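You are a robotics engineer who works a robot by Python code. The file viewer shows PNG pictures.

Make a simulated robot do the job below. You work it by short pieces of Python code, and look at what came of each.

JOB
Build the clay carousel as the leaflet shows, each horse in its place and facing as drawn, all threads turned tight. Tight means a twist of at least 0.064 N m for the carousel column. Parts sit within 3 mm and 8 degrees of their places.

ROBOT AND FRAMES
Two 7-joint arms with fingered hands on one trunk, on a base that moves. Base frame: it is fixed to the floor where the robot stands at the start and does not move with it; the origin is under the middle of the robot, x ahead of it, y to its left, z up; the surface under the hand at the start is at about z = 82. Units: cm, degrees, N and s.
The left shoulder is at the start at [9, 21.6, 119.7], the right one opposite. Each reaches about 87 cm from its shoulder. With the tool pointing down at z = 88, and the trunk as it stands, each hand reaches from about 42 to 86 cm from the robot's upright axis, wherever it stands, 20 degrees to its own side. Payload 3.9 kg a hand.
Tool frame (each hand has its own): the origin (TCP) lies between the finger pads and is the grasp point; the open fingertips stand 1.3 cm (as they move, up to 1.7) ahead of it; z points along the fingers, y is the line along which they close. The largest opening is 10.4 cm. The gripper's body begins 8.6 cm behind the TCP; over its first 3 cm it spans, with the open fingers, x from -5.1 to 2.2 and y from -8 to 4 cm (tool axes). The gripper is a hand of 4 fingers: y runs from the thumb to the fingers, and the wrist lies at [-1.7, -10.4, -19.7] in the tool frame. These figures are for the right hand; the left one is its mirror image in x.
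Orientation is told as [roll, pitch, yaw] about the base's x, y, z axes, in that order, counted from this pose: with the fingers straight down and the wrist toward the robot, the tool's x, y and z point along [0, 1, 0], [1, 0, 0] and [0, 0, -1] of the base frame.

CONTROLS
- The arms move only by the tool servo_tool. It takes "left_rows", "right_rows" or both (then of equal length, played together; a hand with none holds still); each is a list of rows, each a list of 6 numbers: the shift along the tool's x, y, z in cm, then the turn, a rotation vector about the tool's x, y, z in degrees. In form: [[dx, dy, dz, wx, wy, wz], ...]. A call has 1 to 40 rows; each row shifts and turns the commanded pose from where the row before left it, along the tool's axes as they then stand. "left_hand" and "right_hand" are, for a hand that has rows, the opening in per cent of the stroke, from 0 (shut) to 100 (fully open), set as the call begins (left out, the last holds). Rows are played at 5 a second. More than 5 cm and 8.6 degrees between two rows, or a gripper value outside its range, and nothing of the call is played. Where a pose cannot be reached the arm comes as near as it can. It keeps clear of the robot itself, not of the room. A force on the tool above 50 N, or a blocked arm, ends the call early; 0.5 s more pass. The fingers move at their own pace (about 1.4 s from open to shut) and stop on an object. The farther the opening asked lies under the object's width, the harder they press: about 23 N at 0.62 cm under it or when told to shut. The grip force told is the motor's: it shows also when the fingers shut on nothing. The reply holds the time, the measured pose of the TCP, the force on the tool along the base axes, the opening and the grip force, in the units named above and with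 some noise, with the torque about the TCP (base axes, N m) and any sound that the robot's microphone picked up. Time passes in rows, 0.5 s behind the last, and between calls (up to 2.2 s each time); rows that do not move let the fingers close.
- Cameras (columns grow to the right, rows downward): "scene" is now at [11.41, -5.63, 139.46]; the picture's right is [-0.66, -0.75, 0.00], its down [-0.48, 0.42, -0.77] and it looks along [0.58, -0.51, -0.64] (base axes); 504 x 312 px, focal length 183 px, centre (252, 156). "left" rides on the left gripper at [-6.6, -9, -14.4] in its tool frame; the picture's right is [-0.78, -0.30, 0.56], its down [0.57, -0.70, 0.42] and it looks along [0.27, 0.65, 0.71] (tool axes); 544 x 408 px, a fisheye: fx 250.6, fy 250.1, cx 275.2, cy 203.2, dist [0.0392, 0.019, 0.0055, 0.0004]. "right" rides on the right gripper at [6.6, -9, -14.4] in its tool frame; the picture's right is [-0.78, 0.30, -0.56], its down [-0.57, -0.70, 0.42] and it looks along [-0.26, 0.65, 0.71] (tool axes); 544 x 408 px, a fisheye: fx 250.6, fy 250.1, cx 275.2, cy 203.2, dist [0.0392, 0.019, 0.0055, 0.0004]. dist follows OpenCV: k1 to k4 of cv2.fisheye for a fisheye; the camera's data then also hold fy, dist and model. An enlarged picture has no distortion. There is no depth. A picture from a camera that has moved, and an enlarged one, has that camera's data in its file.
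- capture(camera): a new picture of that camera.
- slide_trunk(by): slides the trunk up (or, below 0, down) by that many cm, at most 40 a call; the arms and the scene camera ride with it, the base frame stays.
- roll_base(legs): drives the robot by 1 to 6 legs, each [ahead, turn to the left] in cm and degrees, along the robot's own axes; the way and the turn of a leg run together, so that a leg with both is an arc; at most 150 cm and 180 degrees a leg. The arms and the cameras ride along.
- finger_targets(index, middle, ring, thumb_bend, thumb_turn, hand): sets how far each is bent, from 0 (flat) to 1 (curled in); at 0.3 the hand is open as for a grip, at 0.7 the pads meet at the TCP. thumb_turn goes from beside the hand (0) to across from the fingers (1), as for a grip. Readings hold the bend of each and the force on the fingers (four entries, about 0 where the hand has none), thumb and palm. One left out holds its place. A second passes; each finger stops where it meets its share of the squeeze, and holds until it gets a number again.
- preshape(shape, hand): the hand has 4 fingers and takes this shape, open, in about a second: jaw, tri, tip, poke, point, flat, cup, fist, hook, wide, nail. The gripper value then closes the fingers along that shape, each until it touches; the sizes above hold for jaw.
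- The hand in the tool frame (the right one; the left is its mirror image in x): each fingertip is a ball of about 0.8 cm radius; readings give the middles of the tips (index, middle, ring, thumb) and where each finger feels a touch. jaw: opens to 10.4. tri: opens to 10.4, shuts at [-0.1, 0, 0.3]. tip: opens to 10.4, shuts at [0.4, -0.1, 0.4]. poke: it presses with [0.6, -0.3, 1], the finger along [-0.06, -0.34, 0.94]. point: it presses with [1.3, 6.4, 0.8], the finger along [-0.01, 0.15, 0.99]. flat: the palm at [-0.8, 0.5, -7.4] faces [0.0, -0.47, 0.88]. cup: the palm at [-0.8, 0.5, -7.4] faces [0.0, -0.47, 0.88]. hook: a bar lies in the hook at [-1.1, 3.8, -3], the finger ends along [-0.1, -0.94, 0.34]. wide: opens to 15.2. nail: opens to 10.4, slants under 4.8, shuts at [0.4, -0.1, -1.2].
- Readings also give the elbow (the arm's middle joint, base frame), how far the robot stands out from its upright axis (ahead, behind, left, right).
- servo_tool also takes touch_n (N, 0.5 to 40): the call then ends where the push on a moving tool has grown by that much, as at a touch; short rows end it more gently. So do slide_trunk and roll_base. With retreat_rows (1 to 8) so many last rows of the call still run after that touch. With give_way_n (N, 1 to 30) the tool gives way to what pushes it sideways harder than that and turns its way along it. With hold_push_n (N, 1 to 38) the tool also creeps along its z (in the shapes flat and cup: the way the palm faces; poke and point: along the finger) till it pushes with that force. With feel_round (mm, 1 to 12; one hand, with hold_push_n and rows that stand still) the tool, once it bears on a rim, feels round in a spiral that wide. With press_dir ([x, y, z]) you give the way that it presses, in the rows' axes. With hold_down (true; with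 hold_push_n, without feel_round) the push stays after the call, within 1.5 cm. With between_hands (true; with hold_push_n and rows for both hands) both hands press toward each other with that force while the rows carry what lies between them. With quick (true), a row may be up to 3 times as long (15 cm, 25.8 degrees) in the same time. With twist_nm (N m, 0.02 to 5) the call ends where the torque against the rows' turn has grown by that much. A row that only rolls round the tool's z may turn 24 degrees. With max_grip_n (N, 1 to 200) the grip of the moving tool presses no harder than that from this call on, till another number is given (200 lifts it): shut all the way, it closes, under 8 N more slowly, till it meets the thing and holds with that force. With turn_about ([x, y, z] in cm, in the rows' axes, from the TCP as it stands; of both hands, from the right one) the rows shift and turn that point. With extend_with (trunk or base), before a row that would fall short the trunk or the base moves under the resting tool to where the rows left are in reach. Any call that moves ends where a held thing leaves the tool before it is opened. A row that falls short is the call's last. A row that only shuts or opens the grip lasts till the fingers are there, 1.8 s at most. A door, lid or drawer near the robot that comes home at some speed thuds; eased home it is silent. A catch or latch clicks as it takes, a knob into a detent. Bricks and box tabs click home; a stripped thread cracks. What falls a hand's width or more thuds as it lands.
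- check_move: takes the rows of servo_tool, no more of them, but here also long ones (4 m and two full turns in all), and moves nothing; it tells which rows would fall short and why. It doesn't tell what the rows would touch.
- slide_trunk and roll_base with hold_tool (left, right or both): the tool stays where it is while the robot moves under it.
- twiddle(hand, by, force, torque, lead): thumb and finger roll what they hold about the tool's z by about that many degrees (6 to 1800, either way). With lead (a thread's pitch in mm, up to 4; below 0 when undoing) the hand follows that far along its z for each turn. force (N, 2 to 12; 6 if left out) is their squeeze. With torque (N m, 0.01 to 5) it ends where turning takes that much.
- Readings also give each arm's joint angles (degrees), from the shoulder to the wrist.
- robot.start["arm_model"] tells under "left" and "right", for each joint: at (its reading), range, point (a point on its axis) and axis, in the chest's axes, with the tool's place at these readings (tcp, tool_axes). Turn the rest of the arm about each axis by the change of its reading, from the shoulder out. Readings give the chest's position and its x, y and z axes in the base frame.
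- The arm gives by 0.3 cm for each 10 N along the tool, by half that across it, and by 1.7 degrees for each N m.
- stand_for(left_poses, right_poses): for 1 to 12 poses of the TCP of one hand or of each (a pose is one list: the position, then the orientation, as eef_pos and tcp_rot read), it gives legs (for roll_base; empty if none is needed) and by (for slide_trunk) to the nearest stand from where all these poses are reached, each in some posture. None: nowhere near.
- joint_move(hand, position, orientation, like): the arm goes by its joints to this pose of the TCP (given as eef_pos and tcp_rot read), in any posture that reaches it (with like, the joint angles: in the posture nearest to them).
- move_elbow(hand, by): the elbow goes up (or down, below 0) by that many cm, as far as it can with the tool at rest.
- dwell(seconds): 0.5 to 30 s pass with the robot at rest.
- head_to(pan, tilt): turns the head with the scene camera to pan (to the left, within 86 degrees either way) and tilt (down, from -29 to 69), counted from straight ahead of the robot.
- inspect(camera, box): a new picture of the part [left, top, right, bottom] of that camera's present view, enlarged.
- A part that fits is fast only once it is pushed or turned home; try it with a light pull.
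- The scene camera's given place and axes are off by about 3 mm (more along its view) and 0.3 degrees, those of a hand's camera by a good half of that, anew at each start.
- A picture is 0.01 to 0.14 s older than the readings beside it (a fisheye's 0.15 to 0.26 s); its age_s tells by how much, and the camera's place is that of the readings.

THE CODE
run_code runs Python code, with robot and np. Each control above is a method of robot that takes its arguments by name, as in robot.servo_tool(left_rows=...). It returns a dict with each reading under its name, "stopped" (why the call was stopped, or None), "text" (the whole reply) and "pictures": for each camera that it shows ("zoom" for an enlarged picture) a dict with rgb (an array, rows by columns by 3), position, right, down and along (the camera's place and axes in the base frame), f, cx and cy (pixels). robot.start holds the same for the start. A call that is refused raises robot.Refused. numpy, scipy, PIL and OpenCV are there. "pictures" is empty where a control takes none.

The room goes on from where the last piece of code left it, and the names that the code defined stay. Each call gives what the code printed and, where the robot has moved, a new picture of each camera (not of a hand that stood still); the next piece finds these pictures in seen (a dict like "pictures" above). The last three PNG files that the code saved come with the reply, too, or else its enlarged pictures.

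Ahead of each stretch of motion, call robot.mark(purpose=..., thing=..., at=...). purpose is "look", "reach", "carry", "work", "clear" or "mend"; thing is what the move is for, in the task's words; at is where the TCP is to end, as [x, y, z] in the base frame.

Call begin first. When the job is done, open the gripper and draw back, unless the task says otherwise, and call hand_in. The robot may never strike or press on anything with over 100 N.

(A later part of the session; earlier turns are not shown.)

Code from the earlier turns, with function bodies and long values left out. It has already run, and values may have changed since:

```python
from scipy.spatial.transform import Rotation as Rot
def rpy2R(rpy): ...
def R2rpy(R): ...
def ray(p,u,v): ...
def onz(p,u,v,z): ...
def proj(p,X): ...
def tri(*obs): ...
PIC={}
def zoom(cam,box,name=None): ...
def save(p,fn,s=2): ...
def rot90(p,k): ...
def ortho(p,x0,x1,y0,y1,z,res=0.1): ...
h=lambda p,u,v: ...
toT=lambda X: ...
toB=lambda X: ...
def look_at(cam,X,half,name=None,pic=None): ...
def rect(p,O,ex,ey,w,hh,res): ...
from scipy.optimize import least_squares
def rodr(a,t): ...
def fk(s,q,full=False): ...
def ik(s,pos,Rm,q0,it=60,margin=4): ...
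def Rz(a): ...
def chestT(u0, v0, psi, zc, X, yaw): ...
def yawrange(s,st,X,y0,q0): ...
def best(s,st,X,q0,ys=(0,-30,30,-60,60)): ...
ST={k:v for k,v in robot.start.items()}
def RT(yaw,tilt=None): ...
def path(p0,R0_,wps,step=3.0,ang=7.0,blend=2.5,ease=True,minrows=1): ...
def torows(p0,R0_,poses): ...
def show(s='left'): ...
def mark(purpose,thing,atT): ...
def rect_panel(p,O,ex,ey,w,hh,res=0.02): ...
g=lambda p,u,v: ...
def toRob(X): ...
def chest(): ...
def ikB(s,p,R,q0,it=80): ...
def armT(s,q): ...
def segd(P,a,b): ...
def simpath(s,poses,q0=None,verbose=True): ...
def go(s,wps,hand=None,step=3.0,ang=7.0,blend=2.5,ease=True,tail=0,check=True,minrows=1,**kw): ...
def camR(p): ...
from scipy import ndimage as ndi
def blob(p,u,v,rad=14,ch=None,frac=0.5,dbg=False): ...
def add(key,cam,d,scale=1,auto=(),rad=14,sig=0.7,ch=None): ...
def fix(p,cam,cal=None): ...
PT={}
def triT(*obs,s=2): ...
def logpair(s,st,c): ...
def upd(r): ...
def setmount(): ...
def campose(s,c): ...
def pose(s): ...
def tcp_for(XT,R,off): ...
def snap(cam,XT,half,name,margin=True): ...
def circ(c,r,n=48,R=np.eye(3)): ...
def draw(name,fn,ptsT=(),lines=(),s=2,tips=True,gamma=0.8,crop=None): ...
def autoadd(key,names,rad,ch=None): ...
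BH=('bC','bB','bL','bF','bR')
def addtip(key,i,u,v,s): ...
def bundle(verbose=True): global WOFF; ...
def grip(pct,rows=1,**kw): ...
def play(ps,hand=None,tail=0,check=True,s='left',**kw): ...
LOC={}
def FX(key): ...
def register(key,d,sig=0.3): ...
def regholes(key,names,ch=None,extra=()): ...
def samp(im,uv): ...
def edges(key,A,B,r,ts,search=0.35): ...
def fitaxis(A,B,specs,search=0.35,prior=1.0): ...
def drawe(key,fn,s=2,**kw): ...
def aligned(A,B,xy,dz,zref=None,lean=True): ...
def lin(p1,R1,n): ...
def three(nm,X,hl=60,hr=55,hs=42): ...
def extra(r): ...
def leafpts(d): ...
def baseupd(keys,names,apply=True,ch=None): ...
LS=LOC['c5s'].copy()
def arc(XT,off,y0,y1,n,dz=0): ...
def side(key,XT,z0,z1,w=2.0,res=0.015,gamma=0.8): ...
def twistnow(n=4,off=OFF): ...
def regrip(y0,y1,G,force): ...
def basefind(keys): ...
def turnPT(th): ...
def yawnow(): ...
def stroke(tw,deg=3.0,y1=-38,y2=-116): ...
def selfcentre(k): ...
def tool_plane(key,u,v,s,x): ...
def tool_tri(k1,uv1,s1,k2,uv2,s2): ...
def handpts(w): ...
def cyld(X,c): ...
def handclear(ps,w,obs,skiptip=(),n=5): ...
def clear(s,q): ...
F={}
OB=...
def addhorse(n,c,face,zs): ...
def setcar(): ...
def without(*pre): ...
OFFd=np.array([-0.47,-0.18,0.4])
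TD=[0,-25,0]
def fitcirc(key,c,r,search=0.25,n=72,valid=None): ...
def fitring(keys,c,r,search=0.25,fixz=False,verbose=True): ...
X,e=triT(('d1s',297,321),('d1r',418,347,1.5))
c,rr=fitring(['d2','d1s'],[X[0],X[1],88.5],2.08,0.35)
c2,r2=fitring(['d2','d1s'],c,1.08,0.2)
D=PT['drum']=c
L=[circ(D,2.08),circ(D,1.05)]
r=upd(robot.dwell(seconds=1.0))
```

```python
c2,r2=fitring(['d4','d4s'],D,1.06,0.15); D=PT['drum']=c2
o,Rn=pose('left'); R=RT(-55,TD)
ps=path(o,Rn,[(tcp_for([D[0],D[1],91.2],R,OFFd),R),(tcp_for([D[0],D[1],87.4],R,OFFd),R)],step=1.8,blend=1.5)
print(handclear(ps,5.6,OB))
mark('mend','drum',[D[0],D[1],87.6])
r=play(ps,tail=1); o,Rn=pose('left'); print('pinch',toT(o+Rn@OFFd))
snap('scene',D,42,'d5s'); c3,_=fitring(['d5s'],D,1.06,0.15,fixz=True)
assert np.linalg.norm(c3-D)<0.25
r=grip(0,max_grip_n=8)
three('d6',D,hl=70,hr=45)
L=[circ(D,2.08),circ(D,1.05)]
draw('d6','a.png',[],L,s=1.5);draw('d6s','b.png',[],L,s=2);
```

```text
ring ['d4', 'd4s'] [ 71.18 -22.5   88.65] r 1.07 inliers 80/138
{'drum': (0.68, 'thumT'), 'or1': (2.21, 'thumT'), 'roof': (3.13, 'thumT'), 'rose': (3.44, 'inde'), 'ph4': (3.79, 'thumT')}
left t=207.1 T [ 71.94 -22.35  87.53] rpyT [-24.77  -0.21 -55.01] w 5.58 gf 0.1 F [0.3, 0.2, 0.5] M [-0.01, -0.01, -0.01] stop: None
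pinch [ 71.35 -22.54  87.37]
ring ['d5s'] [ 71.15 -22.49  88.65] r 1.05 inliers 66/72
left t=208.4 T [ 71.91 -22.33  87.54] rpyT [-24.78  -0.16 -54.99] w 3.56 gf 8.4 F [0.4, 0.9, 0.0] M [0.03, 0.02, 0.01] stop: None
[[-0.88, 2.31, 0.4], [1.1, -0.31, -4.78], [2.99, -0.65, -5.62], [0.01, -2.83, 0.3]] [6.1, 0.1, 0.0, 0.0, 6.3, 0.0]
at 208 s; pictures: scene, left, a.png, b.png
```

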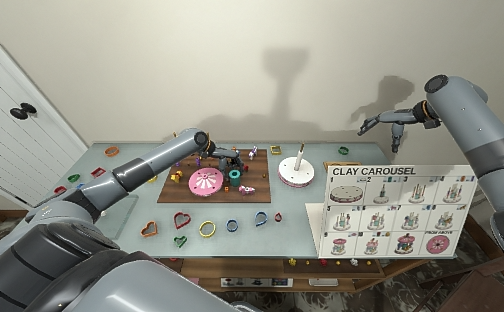

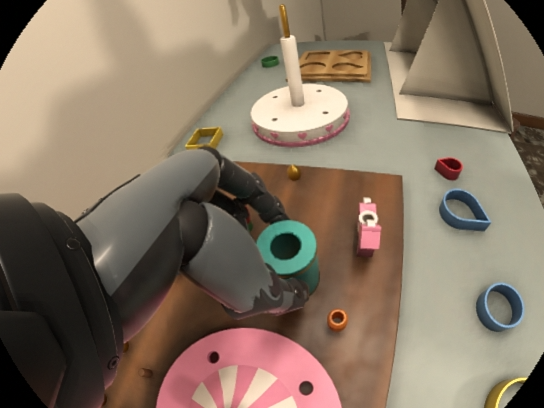

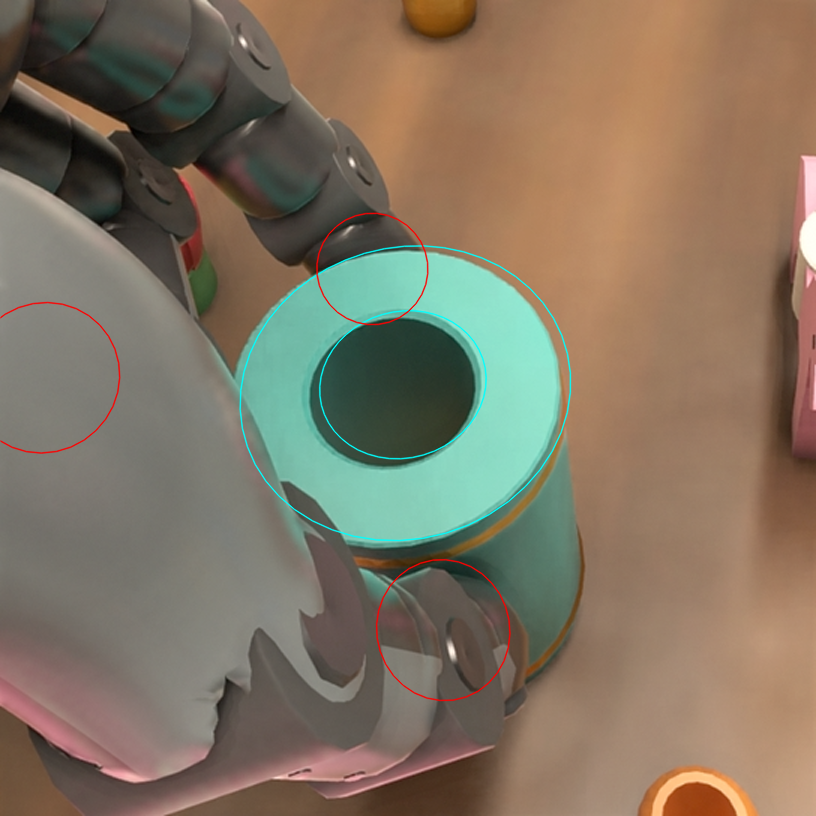

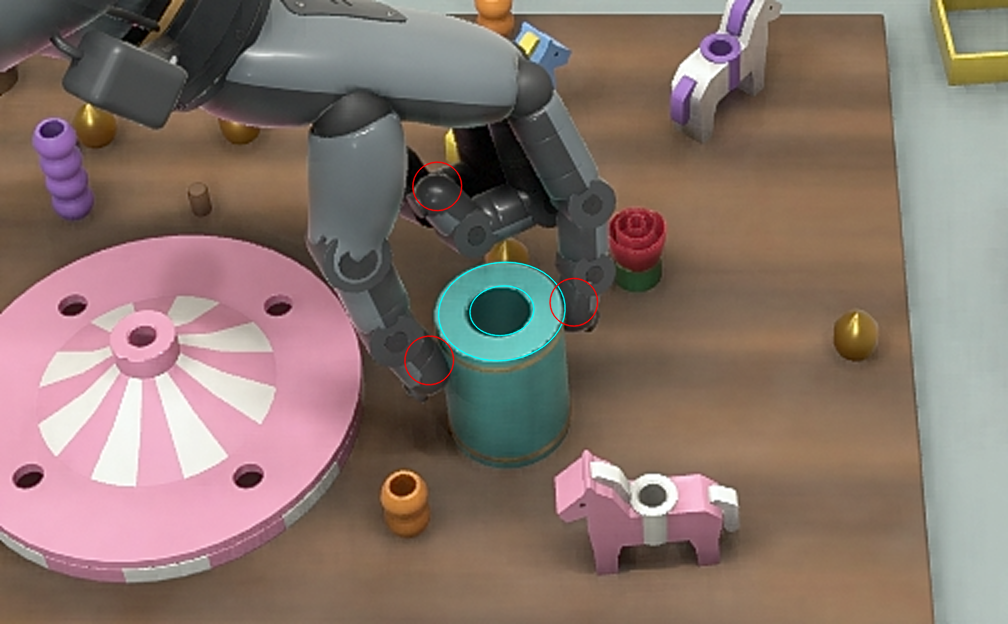

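```python
def refresh(nm,ns=None,nr=None):
    snap('scene',PT['bC']+[0,0,6],42,nm+'s'); LOC[nm+'s']=LS
    x=baseupd([nm+'s'],[ns or ['bL','bF','bB']]); setcar(); print('centre',PT['bC'],'angle',np.degrees(np.arctan2(*(PT['bB']-PT['bC'])[1::-1])).round(1))
refresh('b7',['bL','bF','bB','bR']); bC=PT['bC']
snap('right',bC+[0,0,5],55,'b7r'); regholes('b7r',['bL','bF','bR'])
A,B=fitaxis(bC,bC+[0,0,15],[('b7r',0.99,86,94),('b7r',0.35,95.5,98.5),('b7s',0.99,86,94),('b7s',0.35,95.8,98.5)])
o,Rn=pose('left'); offD=Rn.T@(toB([71.28,-22.47,87.4])-o); print(offD)
R=RT(-45,TD); mark('carry','drum',[bC[0],bC[1],105])
ps=[(o+[0,0,z],Rn) for z in (0.5,1.4)]+path(o+[0,0,1.4],Rn,[(o+[0,0,9],Rn),(tcp_for([bC[0]-1.5,bC[1]+7,106.5],R,offD),R),(tcp_for([bC[0],bC[1],106],R,offD),R),(tcp_for([bC[0],bC[1],105.1],R,offD),R)],step=3,blend=4)
simpath('left',ps)
r=play(ps,tail=2)
three('d7',bC+[0,0,15],hl=75,hr=50)
L=[circ(bC+[0,0,z],r_) for z,r_ in ((21.9,2.08),(21.9,1.05),(15.9,2.08))]+[[bC,bC+[0,0,22]]]
draw('d7','a.png',[],L,s=1.6,tips=False);draw('d7s','b.png',[],L,s=2,tips=False);draw('d7r','c.png',[],L,s=1.6,tips=False);
```

```text
base moved [ 0.01 -0.02 -1.38] res [ 0.  -0.2  0.1  0.3  0.6 -0.3 -0.8  0.3]
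centre [ 77.29 -48.67  84.33] angle 61.4
b7r reg [ 0.02  0.05  0.05 -0.12  0.17  0.04] res px [ 0.2  0.3 -1.1 -0.3  0.6 -0. ]
  b7r 27 res med -0.000 mad 0.005 r 0.99
  b7s 26 res med 0.000 mad 0.004 r 0.99
axis low [ 77.31 -48.66  84.33] high [ 77.46 -48.65  99.33] lean deg [0.58 0.01]
[-0.49 -0.24  0.37]
ikerr 0.01 {'fore': 16.5, 'wr': 18.0, 'hand': 19.4, 'cam': 17.1, 'fing': 16.3, 'parts': 10.0, 'wall': 16.9, 'elbowdeg': 89.4} q [ 53.  41. -36.  89.  69. -65.  31.]
left t=212.4 T [ 77.96 -48.51 105.34] rpyT [-25.18   0.23 -44.87] w 3.29 gf 8.1 F [0.1, -0.5, 0.3] M [-0.03, 0.0, -0.01] stop: None
at 212 s; pictures: scene, left, a.png, b.png, c.png
```

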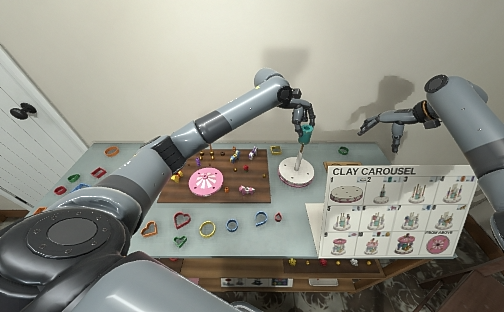

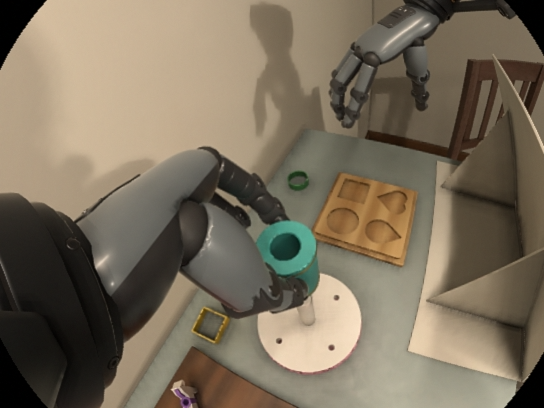

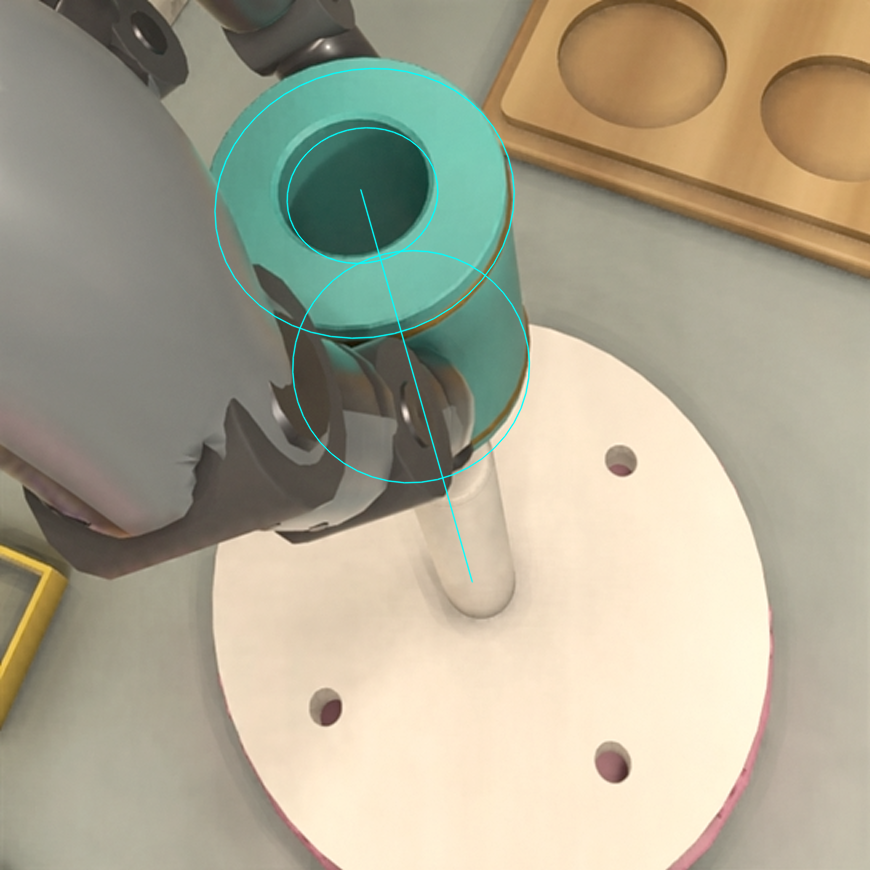

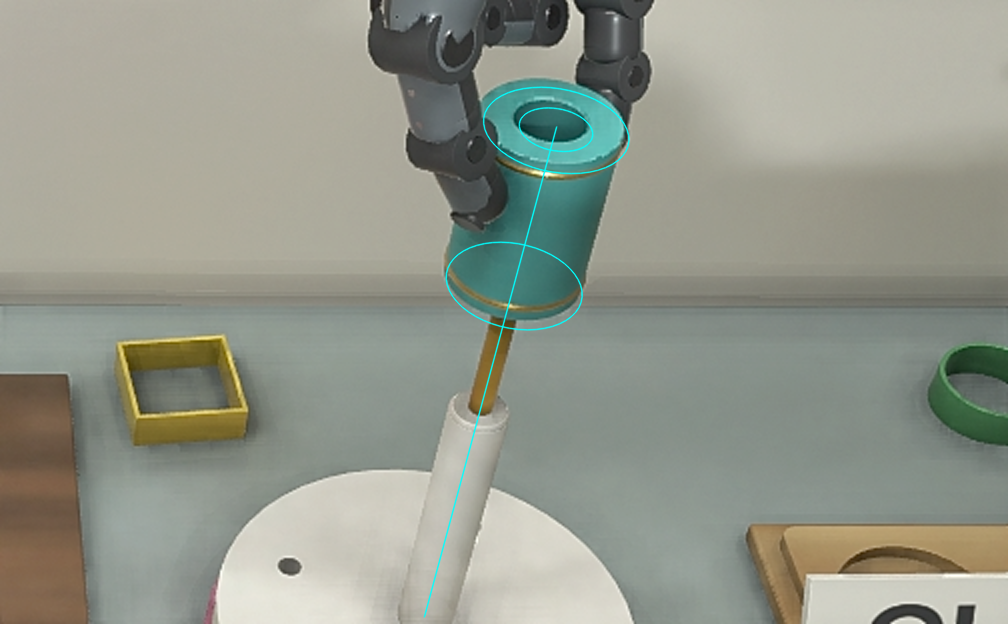

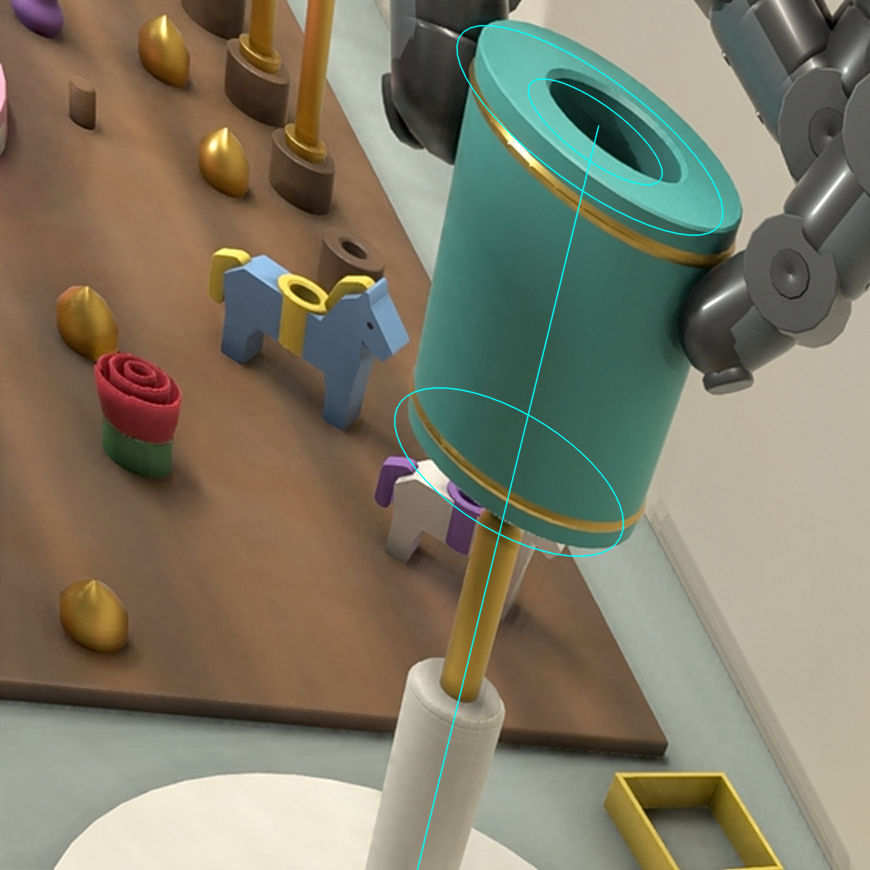

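```python
def onto(A,B,C,Dd,dz,zref,lean=True):
    """hand pose that lays the held axis A-B on the standing axis C-Dd; the held point at height zref moves by dz"""
    o,R=pose('left'); a=toB(A);b=toB(B); d=(b-a)/np.linalg.norm(b-a); a=a+d*(zref-a[2])/d[2]
    c=toB(C); e=toB(Dd)-c; e/=np.linalg.norm(e); t=c+e*(zref+dz-c[2])/e[2]; t0=c+e*(zref-c[2])/e[2]
    w=np.cross(d,e); print('offset at z=%.1f'%zref,toT(a-t0)[:2],'lean',np.degrees(toT(d-e))[:2])
    Q=Rot.from_rotvec(w if lean else 0*w).as_matrix()
    return t+Q@(o-a),Q@R
LOC['d7r']=LOC['b7r']; LOC['d7s']=LS; regholes('d7',['bL','bF','bB'])
C0,C1=fitaxis(bC+[0,0,2],bC+[0,0,15],[('d7r',0.99,91.5,94),('d7r',0.35,95.6,98),('d7s',0.99,86,94),('d7s',0.35,95.8,98)])
A,B=fitaxis(bC+[0.1,0,16],bC+[0.1,0,22],[('d7r',2.08,101,103.5),('d7s',2.08,101,103.5)])
ct,_=fitring(['d7r','d7s','d7'],B+[0,0,0.1],1.07,0.25)
B2=ct; A2=A+(B-A)*(102.2-A[2])/6
p1,R1=onto(A2,B2,C0,C1,-5.0,100.4)
o,Rn=pose('left'); ps=lin(p1,R1,1); ps=[(o+(p1-o)*[a,a,b],R1) for a,b in ((0.6,0.08),(1,0.3),(1,0.6),(1,0.86),(1,1))]
r=play(ps,tail=2,touch_n=3)
three('d8',bC+[0,0,10],hl=75,hr=50); LOC['d8r']=LOC['b7r']; LOC['d8s']=LS
C0,C1=fitaxis(bC+[0,0,0],bC+[0,0,10],[('d8r',0.99,85.5,92.5),('d8s',0.99,85.5,92.5)])
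A,B=fitaxis(bC+[0.1,0,11],bC+[0.1,0,17],[('d8r',2.08,96,98.5),('d8s',2.08,96,98.5)])
ct,_=fitring(['d8r','d8s'],B+[0,0,0.1],1.07,0.25); A2=A+(B-A)*(97.2-A[2])/6
p1,R1=onto(A2,ct,C0,C1,-0.3,95.4)
drawe('d8r','a.png',lines=[[C0,C0+(C1-C0)*1.8],circ(ct,1.07)],tips=False,s=1.6);drawe('d8s','b.png',lines=[[C0,C0+(C1-C0)*1.8],circ(ct,1.07)],tips=False,s=2);
```

```text
d7 reg [-0.1   0.05  0.02  0.01  0.07  0.42] res px [-0.2  0.1  0.4  0.2 -0.1 -0.2]
  d7r 12 res med 0.002 mad 0.014 r 0.64
  d7s 25 res med 0.000 mad 0.005 r 0.99
axis low [ 77.3  -48.67  86.33] high [ 77.5  -48.7   99.33] lean deg [ 0.86 -0.13]
  d7r 6 res med -0.001 mad 0.003 r 2.13
  d7s 6 res med -0.001 mad 0.022 r 2.13
axis low [ 77.68 -48.71 100.33] high [ 77.84 -48.5  106.33] lean deg [1.58 2.05]
ring ['d7r', 'd7s', 'd7'] [ 77.7  -48.62 106.34] r 1.02 inliers 71/130
offset at z=100.4 [0.23 0.05] lean [-1.32  0.45]
left t=215.1 T [ 77.79 -48.61 100.2 ] rpyT [-25.68   1.38 -44.93] w 3.29 gf 8.2 F [-0.2, 0.0, -0.2] M [-0.02, -0.01, 0.0] stop: None
  d8r 17 res med -0.002 mad 0.006 r 0.99
  d8s 17 res med 0.003 mad 0.007 r 0.99
axis low [ 77.3  -48.67  84.33] high [ 77.42 -48.65  94.33] lean deg [0.68 0.15]
  d8r 6 res med -0.001 mad 0.004 r 2.13
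  d8s 6 res med 0.001 mad 0.069 r 2.11
axis low [ 77.33 -48.68  95.33] high [ 77.46 -48.91 101.33] lean deg [ 1.22 -2.2 ]
ring ['d8r', 'd8s'] [ 77.51 -48.73 101.19] r 1.08 inliers 55/103
offset at z=95.4 [-0.13 -0.12] lean [1.43 0.23]
at 215 s; pictures: scene, left, a.png, b.png
```

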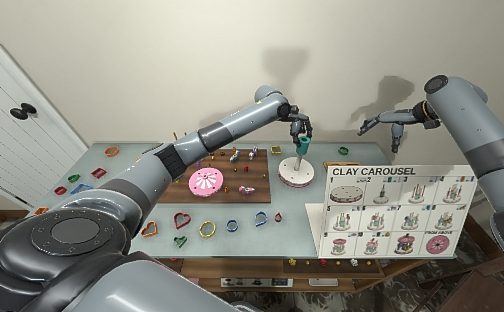

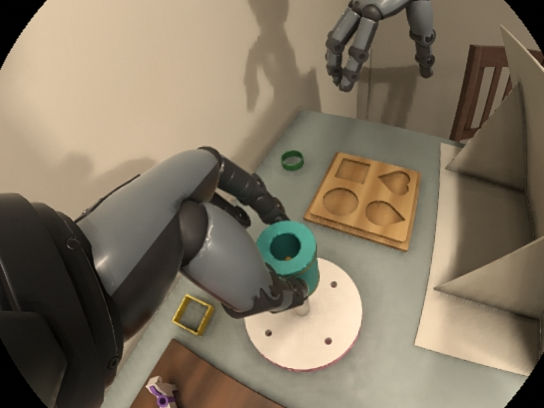

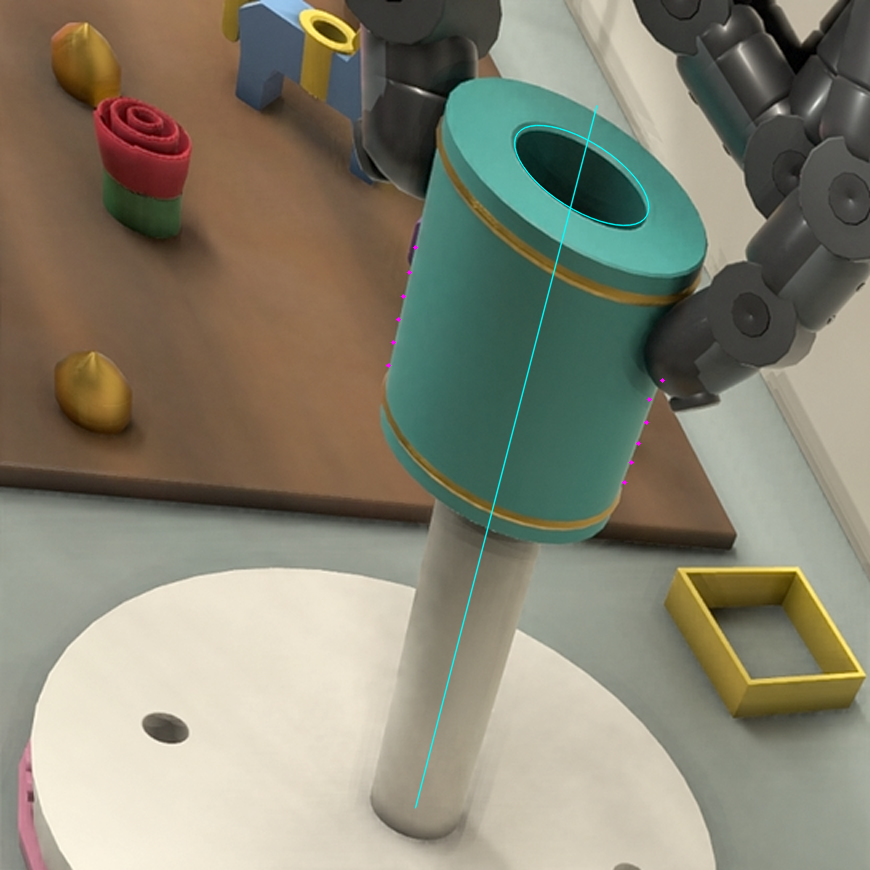

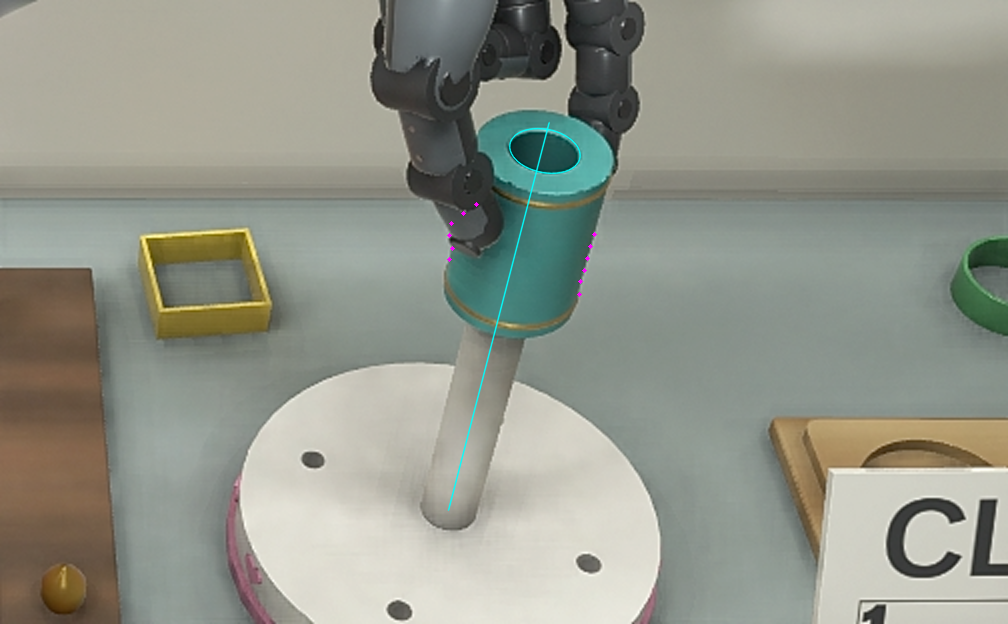

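```python
p1,R1=onto(A2,ct,C0,C1,-0.1,95.3)
zs=[0,0,0.2,0.45,0.7,1.0,1.5,2.3,3.3,4.3,5.3,6.3,7.3,8.3,9.2,9.9,10.3,10.55,10.75,10.9,11.05]
ps=[(p1-[0,0,z],R1) for z in zs]; print(handclear(ps,3.8,without('drum')))
mark('carry','drum',toT(p1)-[0,0,10.8])
r=play(ps,touch_n=3.5)
three('d9',bC+[0,0,5],hl=75,hr=55); LOC['d9r']=LOC['b7r']; LOC['d9s']=LS
L=[circ(bC,2.13),circ(bC+[0,0,6],2.08)]; H_=[PT[n] for n in BH[1:]]
drawe('d9r','a.png',ptsT=H_,lines=L,tips=False,s=1.6);drawe('d9s','b.png',ptsT=H_,lines=L,tips=False,s=2);
```

```text
offset at z=95.3 [-0.13 -0.12] lean [1.43 0.23]
{'shaft': (0.79, 'thumT'), 'pin': (1.43, 'thumT'), 'base': (3.65, 'thumT'), 'board': (7.8, 'thumT'), 'f4': (10.92, 'thum')}
left t=221.6 T [ 77.75 -48.59  89.22] rpyT [-24.64   0.44 -44.91] w 3.36 gf 7.5 F [0.7, 1.2, -0.3] M [0.03, 0.02, -0.05] stop: stopped in row 21 (left hand): the force on the tool changed by as much as was asked; the commanded pose now lies on the row's line, as far along as the tool got
["stopped in row 21 (left hand): the force on the tool changed by as much as was asked; the commanded pose now lies on the row's line, as far along as the tool got"]
at 222 s; pictures: scene, left, a.png, b.png
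```

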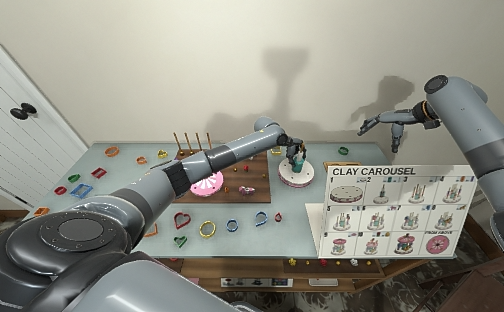

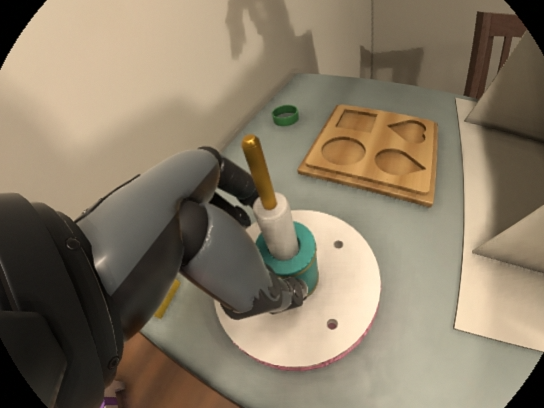

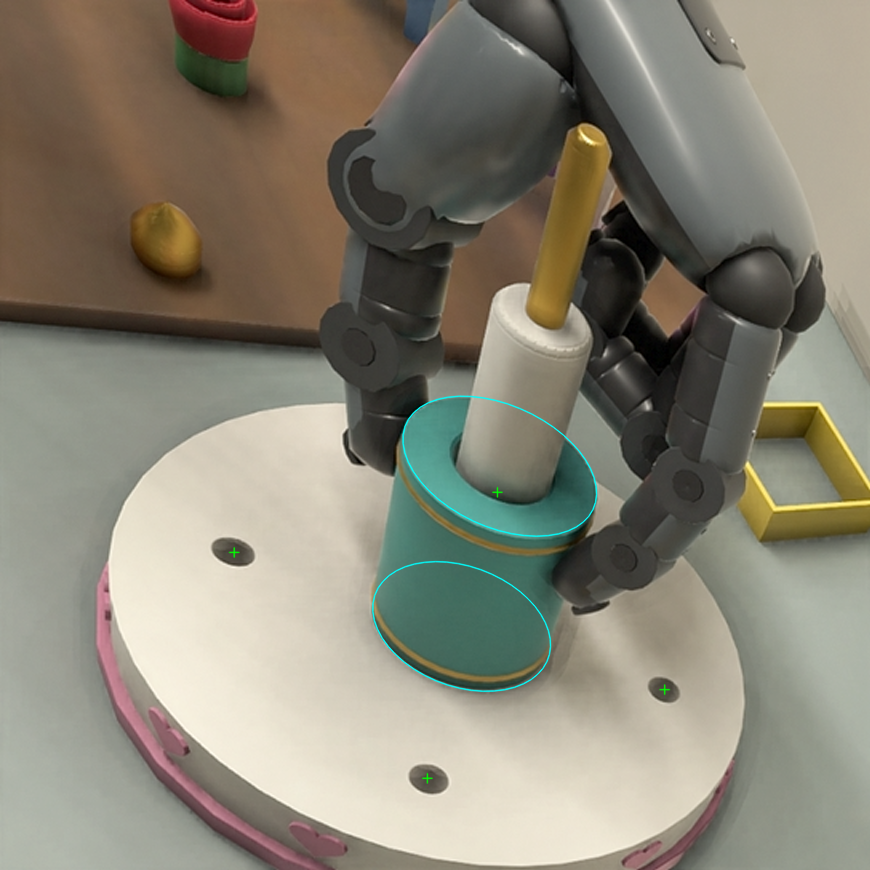

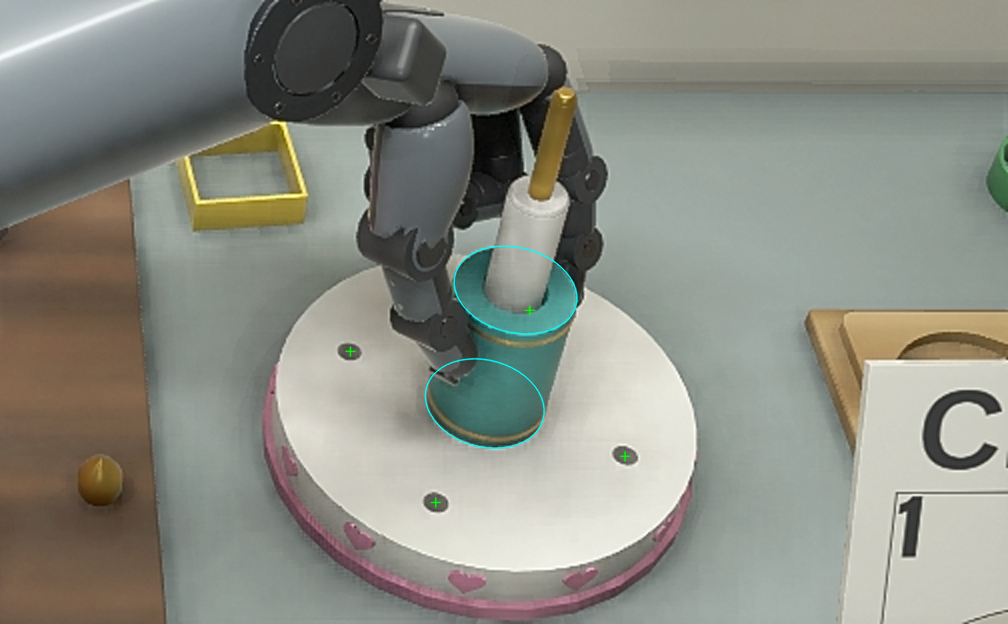

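```python
def setcar():
    c=PT['bC']; OB['base']=(c[0],c[1],82,84.33,8.1); OB['shaft']=(c[0],c[1],82,94.9,1.0); OB['pin']=(c[0],c[1],82,99.35,.36); OB['drum']=(c[0],c[1],82,90.35,2.13)
setcar()
OFFp=np.array([-0.4,-0.1,0.38])
q0=np.array(ST['left_joint angles'])
for h_ in ('bF','bR','bL','bB'):
    out=[]
    for y in (-40,-55,-70,-85,-100,-115):
        R=RT(y); ps=[(tcp_for([*PT[h_][:2],z],R,OFFp),R) for z in (98,96.5,95)]
        hc=handclear(ps,2.0,OB,n=1); q,w,e=simpath('left',ps,verbose=False)
        out.append((y,list(hc.items())[0],round(min(w['fore'],w['wr'],w['cam']),1),round(w['elbowdeg']),round(e,1)))
    print(h_,out)
for i in (4,3,2,1):
    out=[]
    for y in (-15,-30,-45,-60,-75):
        R=RT(y); ps=[(tcp_for([*PT['p%dtop'%i][:2],z],R,OFFp),R) for z in (98,95)]
        hc=handclear(ps,2.4,without(*['pole%d'%j for j in range(i,5)]),n=1); q,w,e=simpath('left',ps,verbose=False)
        out.append((y,list(hc.items())[0],round(w['elbowdeg']),round(e,1)))
    print(i,out)
```

```text
bF [(-40, ('pin', (0.74, 'ring')), np.float64(0.2), 87, np.float64(0.0)), (-55, ('pin', (1.39, 'ring')), np.float64(2.7), 86, np.float64(0.0)), (-70, ('shaft', (1.95, 'thumT')), np.float64(5.4), 83, np.float64(0.0)), (-85, ('pin', (1.02, 'thum')), np.float64(8.3), 76, np.float64(0.0)), (-100, ('pin', (0.2, 'thum')), np.float64(10.6), 66, np.float64(0.0)), (-115, ('pin', (-0.14, 'thum')), np.float64(11.6), 52, np.float64(0.0))]
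bR [(-40, ('pin', (0.3, 'thum')), np.float64(7.0), 74, np.float64(0.0)), (-55, ('pin', (1.16, 'thum')), np.float64(9.5), 72, np.float64(0.0)), (-70, ('pin', (2.13, 'thum')), np.float64(12.1), 66, np.float64(0.0)), (-85, ('shaft', (2.97, 'thumT')), np.float64(14.1), 54, np.float64(0.0)), (-100, ('shaft', (3.5, 'thumT')), np.float64(14.3), 30, np.float64(0.0)), (-115, ('shaft', (3.43, 'indeT')), np.float64(14.0), 26, np.float64(2.5))]
bL [(-40, ('pin', (0.78, 'mid')), np.float64(3.7), 99, np.float64(0.0)), (-55, ('pin', (0.44, 'mid')), np.float64(6.0), 99, np.float64(0.0)), (-70, ('pin', (-0.16, 'ring')), np.float64(8.2), 99, np.float64(0.0)), (-85, ('pin', (-0.61, 'ring')), np.float64(10.2), 94, np.float64(0.0)), (-100, ('pin', (0.06, 'ring')), np.float64(12.3), 87, np.float64(0.0)), (-115, ('pin', (0.45, 'ring')), np.float64(14.1), 77, np.float64(0.0))]
bB [(-40, ('shaft', (2.95, 'indeT')), np.float64(9.0), 92, np.float64(0.0)), (-55, ('shaft', (2.41, 'indeT')), np.float64(11.5), 90, np.float64(0.0)), (-70, ('shaft', (1.84, 'inde')), np.float64(14.1), 85, np.float64(0.0)), (-85, ('pin', (1.14, 'inde')), np.float64(16.7), 77, np.float64(0.0)), (-100, ('pin', (0.62, 'inde')), np.float64(18.7), 66, np.float64(0.0)), (-115, ('pin', (0.6, 'inde')), np.float64(19.1), 52, np.float64(0.0))]
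4 [(-15, ('pole3', (2.49, 'ring')), 96, np.float64(0.0)), (-30, ('pole3', (2.4, 'thum')), 92, np.float64(0.0)), (-45, ('pole3', (1.68, 'thum')), 86, np.float64(0.0)), (-60, ('pole3', (1.0, 'thum')), 77, np.float64(0.0)), (-75, ('pole3', (0.53, 'thum')), 66, np.float64(0.0))]
3 [(-15, ('pole2', (2.51, 'ring')), 95, np.float64(0.0)), (-30, ('pole2', (2.46, 'thum')), 90, np.float64(0.0)), (-45, ('pole2', (1.73, 'thum')), 83, np.float64(0.0)), (-60, ('pole2', (1.05, 'thum')), 73, np.float64(0.0)), (-75, ('pole2', (0.58, 'thum')), 61, np.float64(0.0))]
2 [(-15, ('pole1', (2.51, 'ring')), 92, np.float64(0.0)), (-30, ('pole1', (2.5, 'thum')), 86, np.float64(0.0)), (-45, ('pole1', (1.77, 'thum')), 78, np.float64(0.0)), (-60, ('pole1', (1.09, 'thum')), 67, np.float64(0.0)), (-75, ('pole1', (0.62, 'thum')), 53, np.float64(0.0))]
1 [(-15, ('wall', (7.81, 'ring')), 87, np.float64(0.0)), (-30, ('wall', (7.11, 'ring')), 80, np.float64(0.0)), (-45, ('wall', (6.71, 'ring')), 71, np.float64(0.0)), (-60, ('wall', (6.64, 'palm')), 58, np.float64(0.0)), (-75, ('wall', (6.65, 'palm')), 40, np.float64(0.0))]
at 222 s; pictures: none, as the robot has not moved
```

```python
o,Rn=pose('left'); P=PT['p4top']; R=RT(-40)
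mark('reach','pole',[P[0],P[1],99])
w1=o-Rn[:,2]*5+toB([1.0,1.0,0])
ps=[(o,Rn),(o,Rn)]+path(o,Rn,[(w1,Rn),(tcp_for([83,-36,101],RT(-44,[0,-18,0]),OFFp),RT(-44,[0,-18,0])),(tcp_for([P[0],P[1]-1,101],R,OFFp),R),(tcp_for([P[0],P[1],98.2],R,OFFp),R)],step=3,blend=3)
print(len(ps),handclear(ps[2:],5.2,OB)); simpath('left',ps)
r=play(ps,hand=50,tail=1)
snap('left',P+[0,0,-4],60,'p1'); snap('scene',P+[0,0,-4],42,'p1s')
A,B=fitaxis(P-[0,0,11],P,[('p1',0.35,86,95),('p1s',0.35,86,95)])
drawe('p1','a.png',ptsT=list(PT.values()),lines=[[A,B]],s=1.6);drawe('p1s','b.png',ptsT=list(PT.values()),lines=[[A,B]],s=2);
```

```text
20 {'drum': (0.51, 'thumT'), 'shaft': (1.64, 'thumT'), 'pin': (2.28, 'thumT'), 'pole3': (2.68, 'thumT'), 'pole4': (2.74, 'indeT')}
ikerr 0.01 {'fore': 12.4, 'wr': 13.9, 'hand': 20.4, 'cam': 14.2, 'fing': 22.1, 'parts': 8.3, 'wall': 12.9, 'elbowdeg': 78.4} q [ 23.  73. -19.  90.  79. -57.  -5.]
left t=226.8 T [88.36 -9.65 98.52] rpyT [ -0.03   0.12 -40.08] w 5.23 gf 0.1 F [-0.2, 0.1, -0.3] M [0.01, -0.03, 0.0] stop: None
  p1 22 res med -0.000 mad 0.002 r 0.39
  p1s 22 res med 0.001 mad 0.004 r 0.39
axis low [88.21 -9.98 85.18] high [88.14 -9.97 96.18] lean deg [-0.35  0.02]
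at 227 s; pictures: scene, left, a.png, b.png
```

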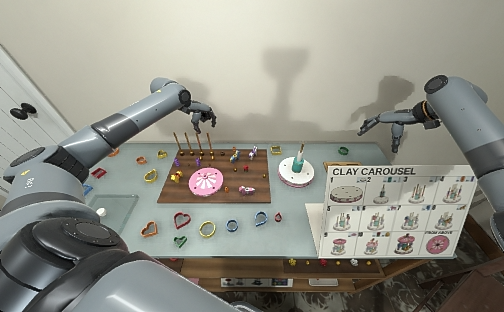

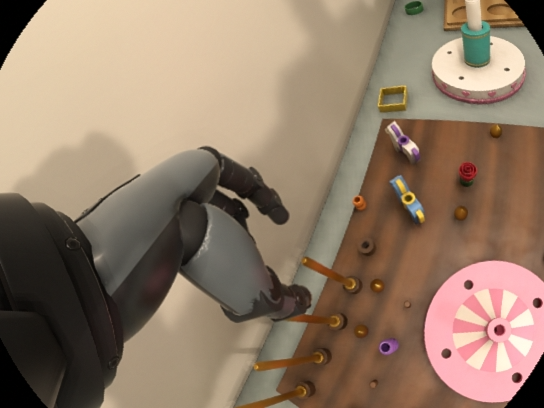

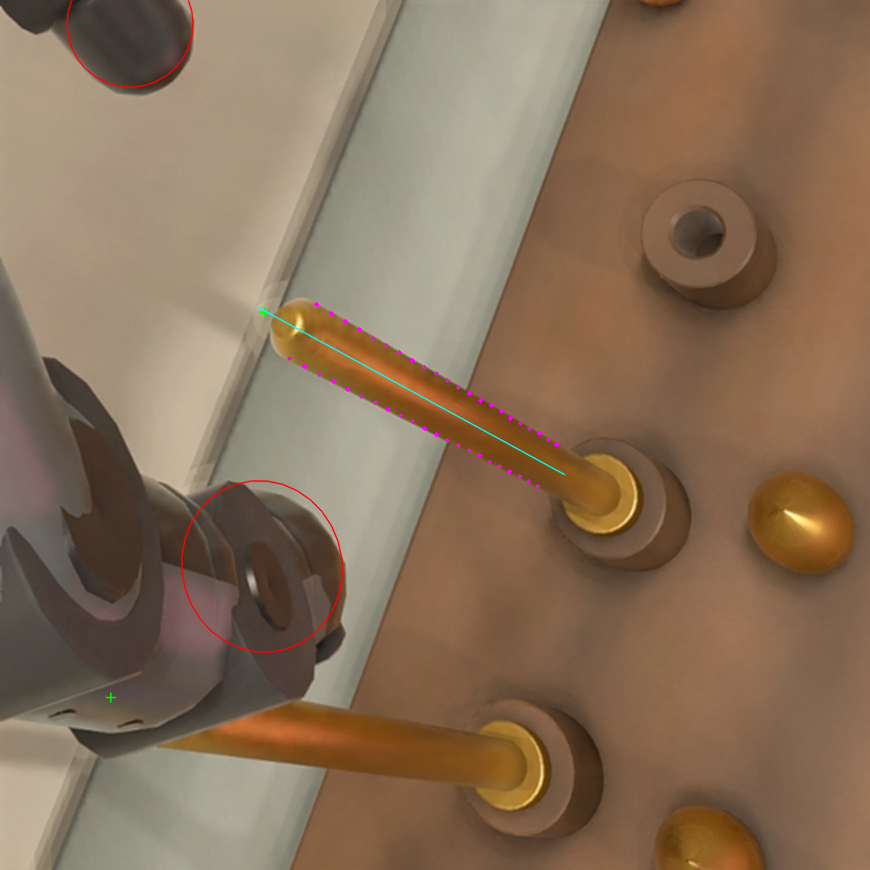

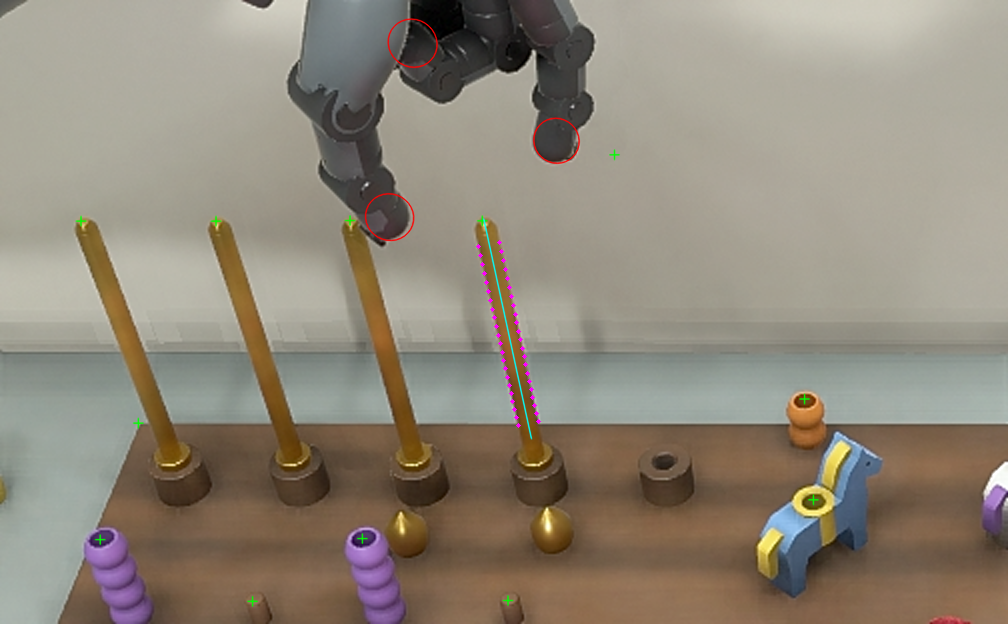

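```python
def polepos(key,P,ztop=96.08):
    """pole's place from the hand camera: the plane of its outline and the height of its top"""
    A,B=fitaxis(P-[0,0,11],P,[(key,0.39,86,95),(key+'s',0.39,86,95)],prior=0.15)
    return B
Pp=np.array([88.1,-9.97,0]); R=RT(-40)
o,Rn=pose('left'); mark('reach','pole',[88.1,-9.97,95.2])
ps=path(o,Rn,[(tcp_for(Pp+[0,0,94.8],R,OFFp),R)],step=1.0)
r=play(ps,hand=20,tail=1); o,Rn=pose('left'); print('pinch',toT(o+Rn@OFFp),ST['left_fingertips'])
snap('left',Pp+[0,0,93],45,'p2'); snap('scene',Pp+[0,0,92],42,'p2s'); snap('right',Pp+[0,0,92],45,'p2r')
draw('p2','a.png',[Pp+[0,0,96.08],Pp+[0,0,94.8]],[[Pp+[0,0,84],Pp+[0,0,96]]],s=1.6); draw('p2r','b.png',list(PT.values()),[[Pp+[0,0,84],Pp+[0,0,96]]],s=1.6);
```

```text
left t=228.5 T [88.45 -9.64 95.27] rpyT [ -0.14   0.1  -40.03] w 2.15 gf 0.1 F [-0.4, -1.0, -0.4] M [0.01, 0.01, -0.04] stop: None
pinch [88.11 -9.88 94.89] [[-0.77, 1.77, 0.44], [1.06, -0.32, -4.61], [3.04, -0.78, -5.35], [0.09, -1.91, 0.19]]
at 228 s; pictures: scene, left, a.png, b.png
```

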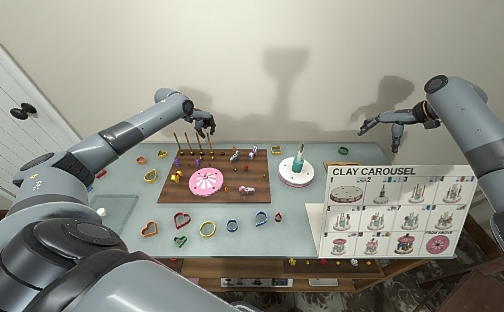

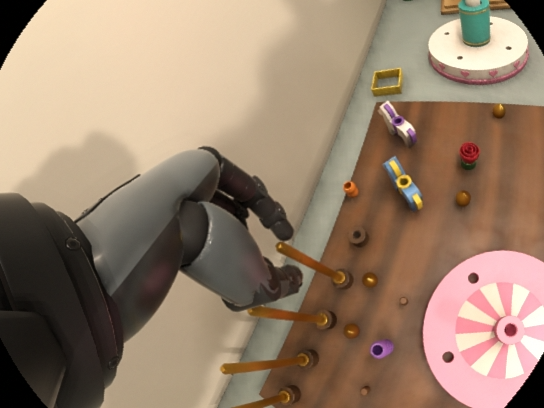

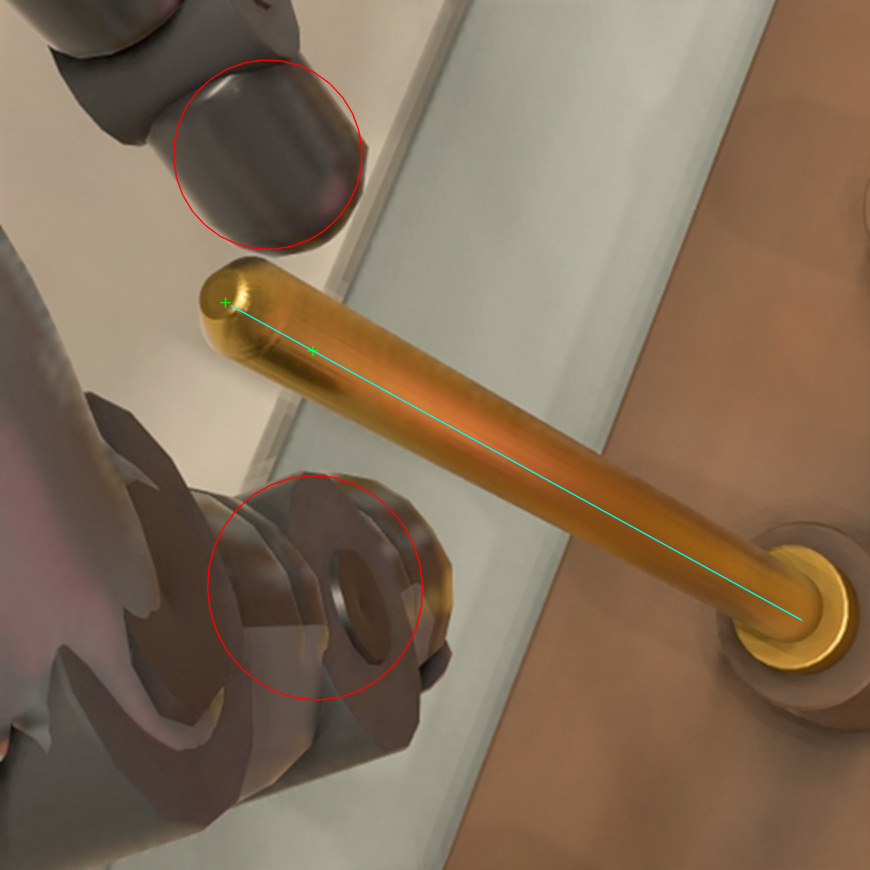

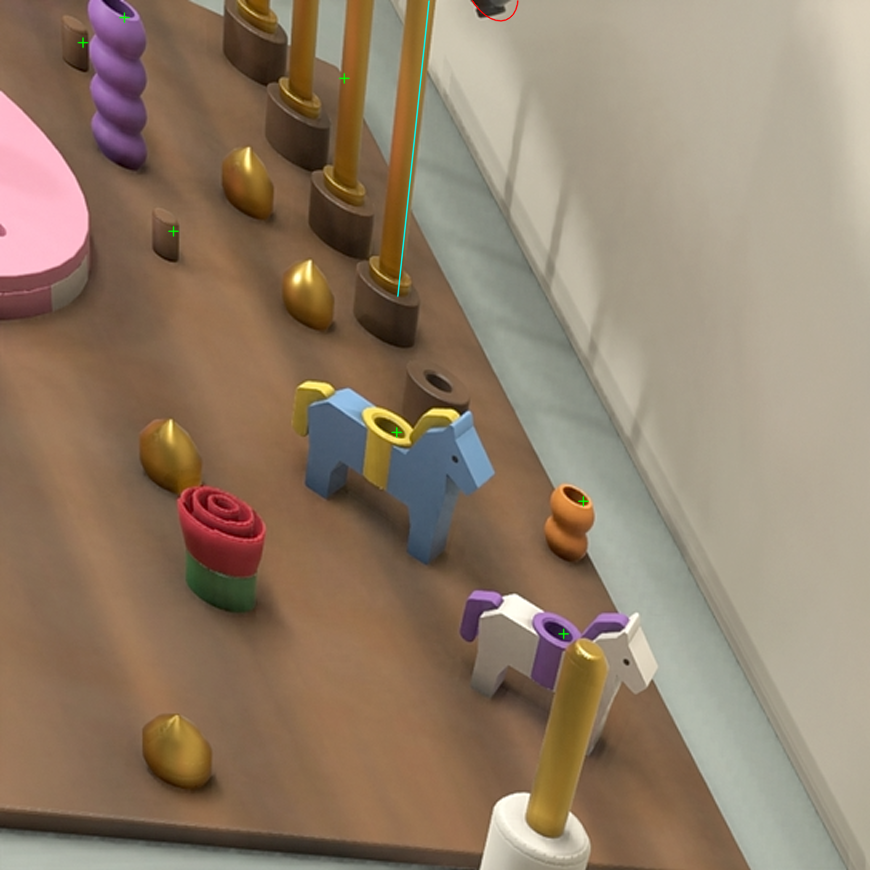

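```python
Pp=np.array([88.1,-10.0,0])
r=play(lin(tcp_for(Pp+[0,0,94.85],R,OFFp),R,1),hand=0,tail=4,max_grip_n=14); print(ST['left_fingertips'],ST['left_finger forces'],ST['left_touch'])
snap('left',Pp+[0,0,93],45,'p3'); draw('p3','a.png',[Pp+[0,0,96.08],Pp+[0,0,94.8]],[[Pp+[0,0,84],Pp+[0,0,96]]],s=1.6)
assert 0.1<ST['left_grip_width']<1.0 or min(ST['left_finger forces'][0],ST['left_finger forces'][4])>4
```

```text
left t=229.9 T [88.46 -9.8  95.27] rpyT [  0.2   -0.3  -39.95] w 0.16 gf 14.5 F [-0.4, 0.5, 0.6] M [-0.01, -0.03, -0.01] stop: None
[[-0.67, 0.6, 0.34], [1.07, -0.31, -5.08], [2.94, -0.71, -5.91], [0.28, -0.93, 0.24]] [14.0, 0.0, 0.0, 0.0, 13.8, 0.1] [[-0.45, 0.16, 0.4], None, None, [-0.03, -0.38, 0.22]]
at 230 s; pictures: scene, left, a.png
```

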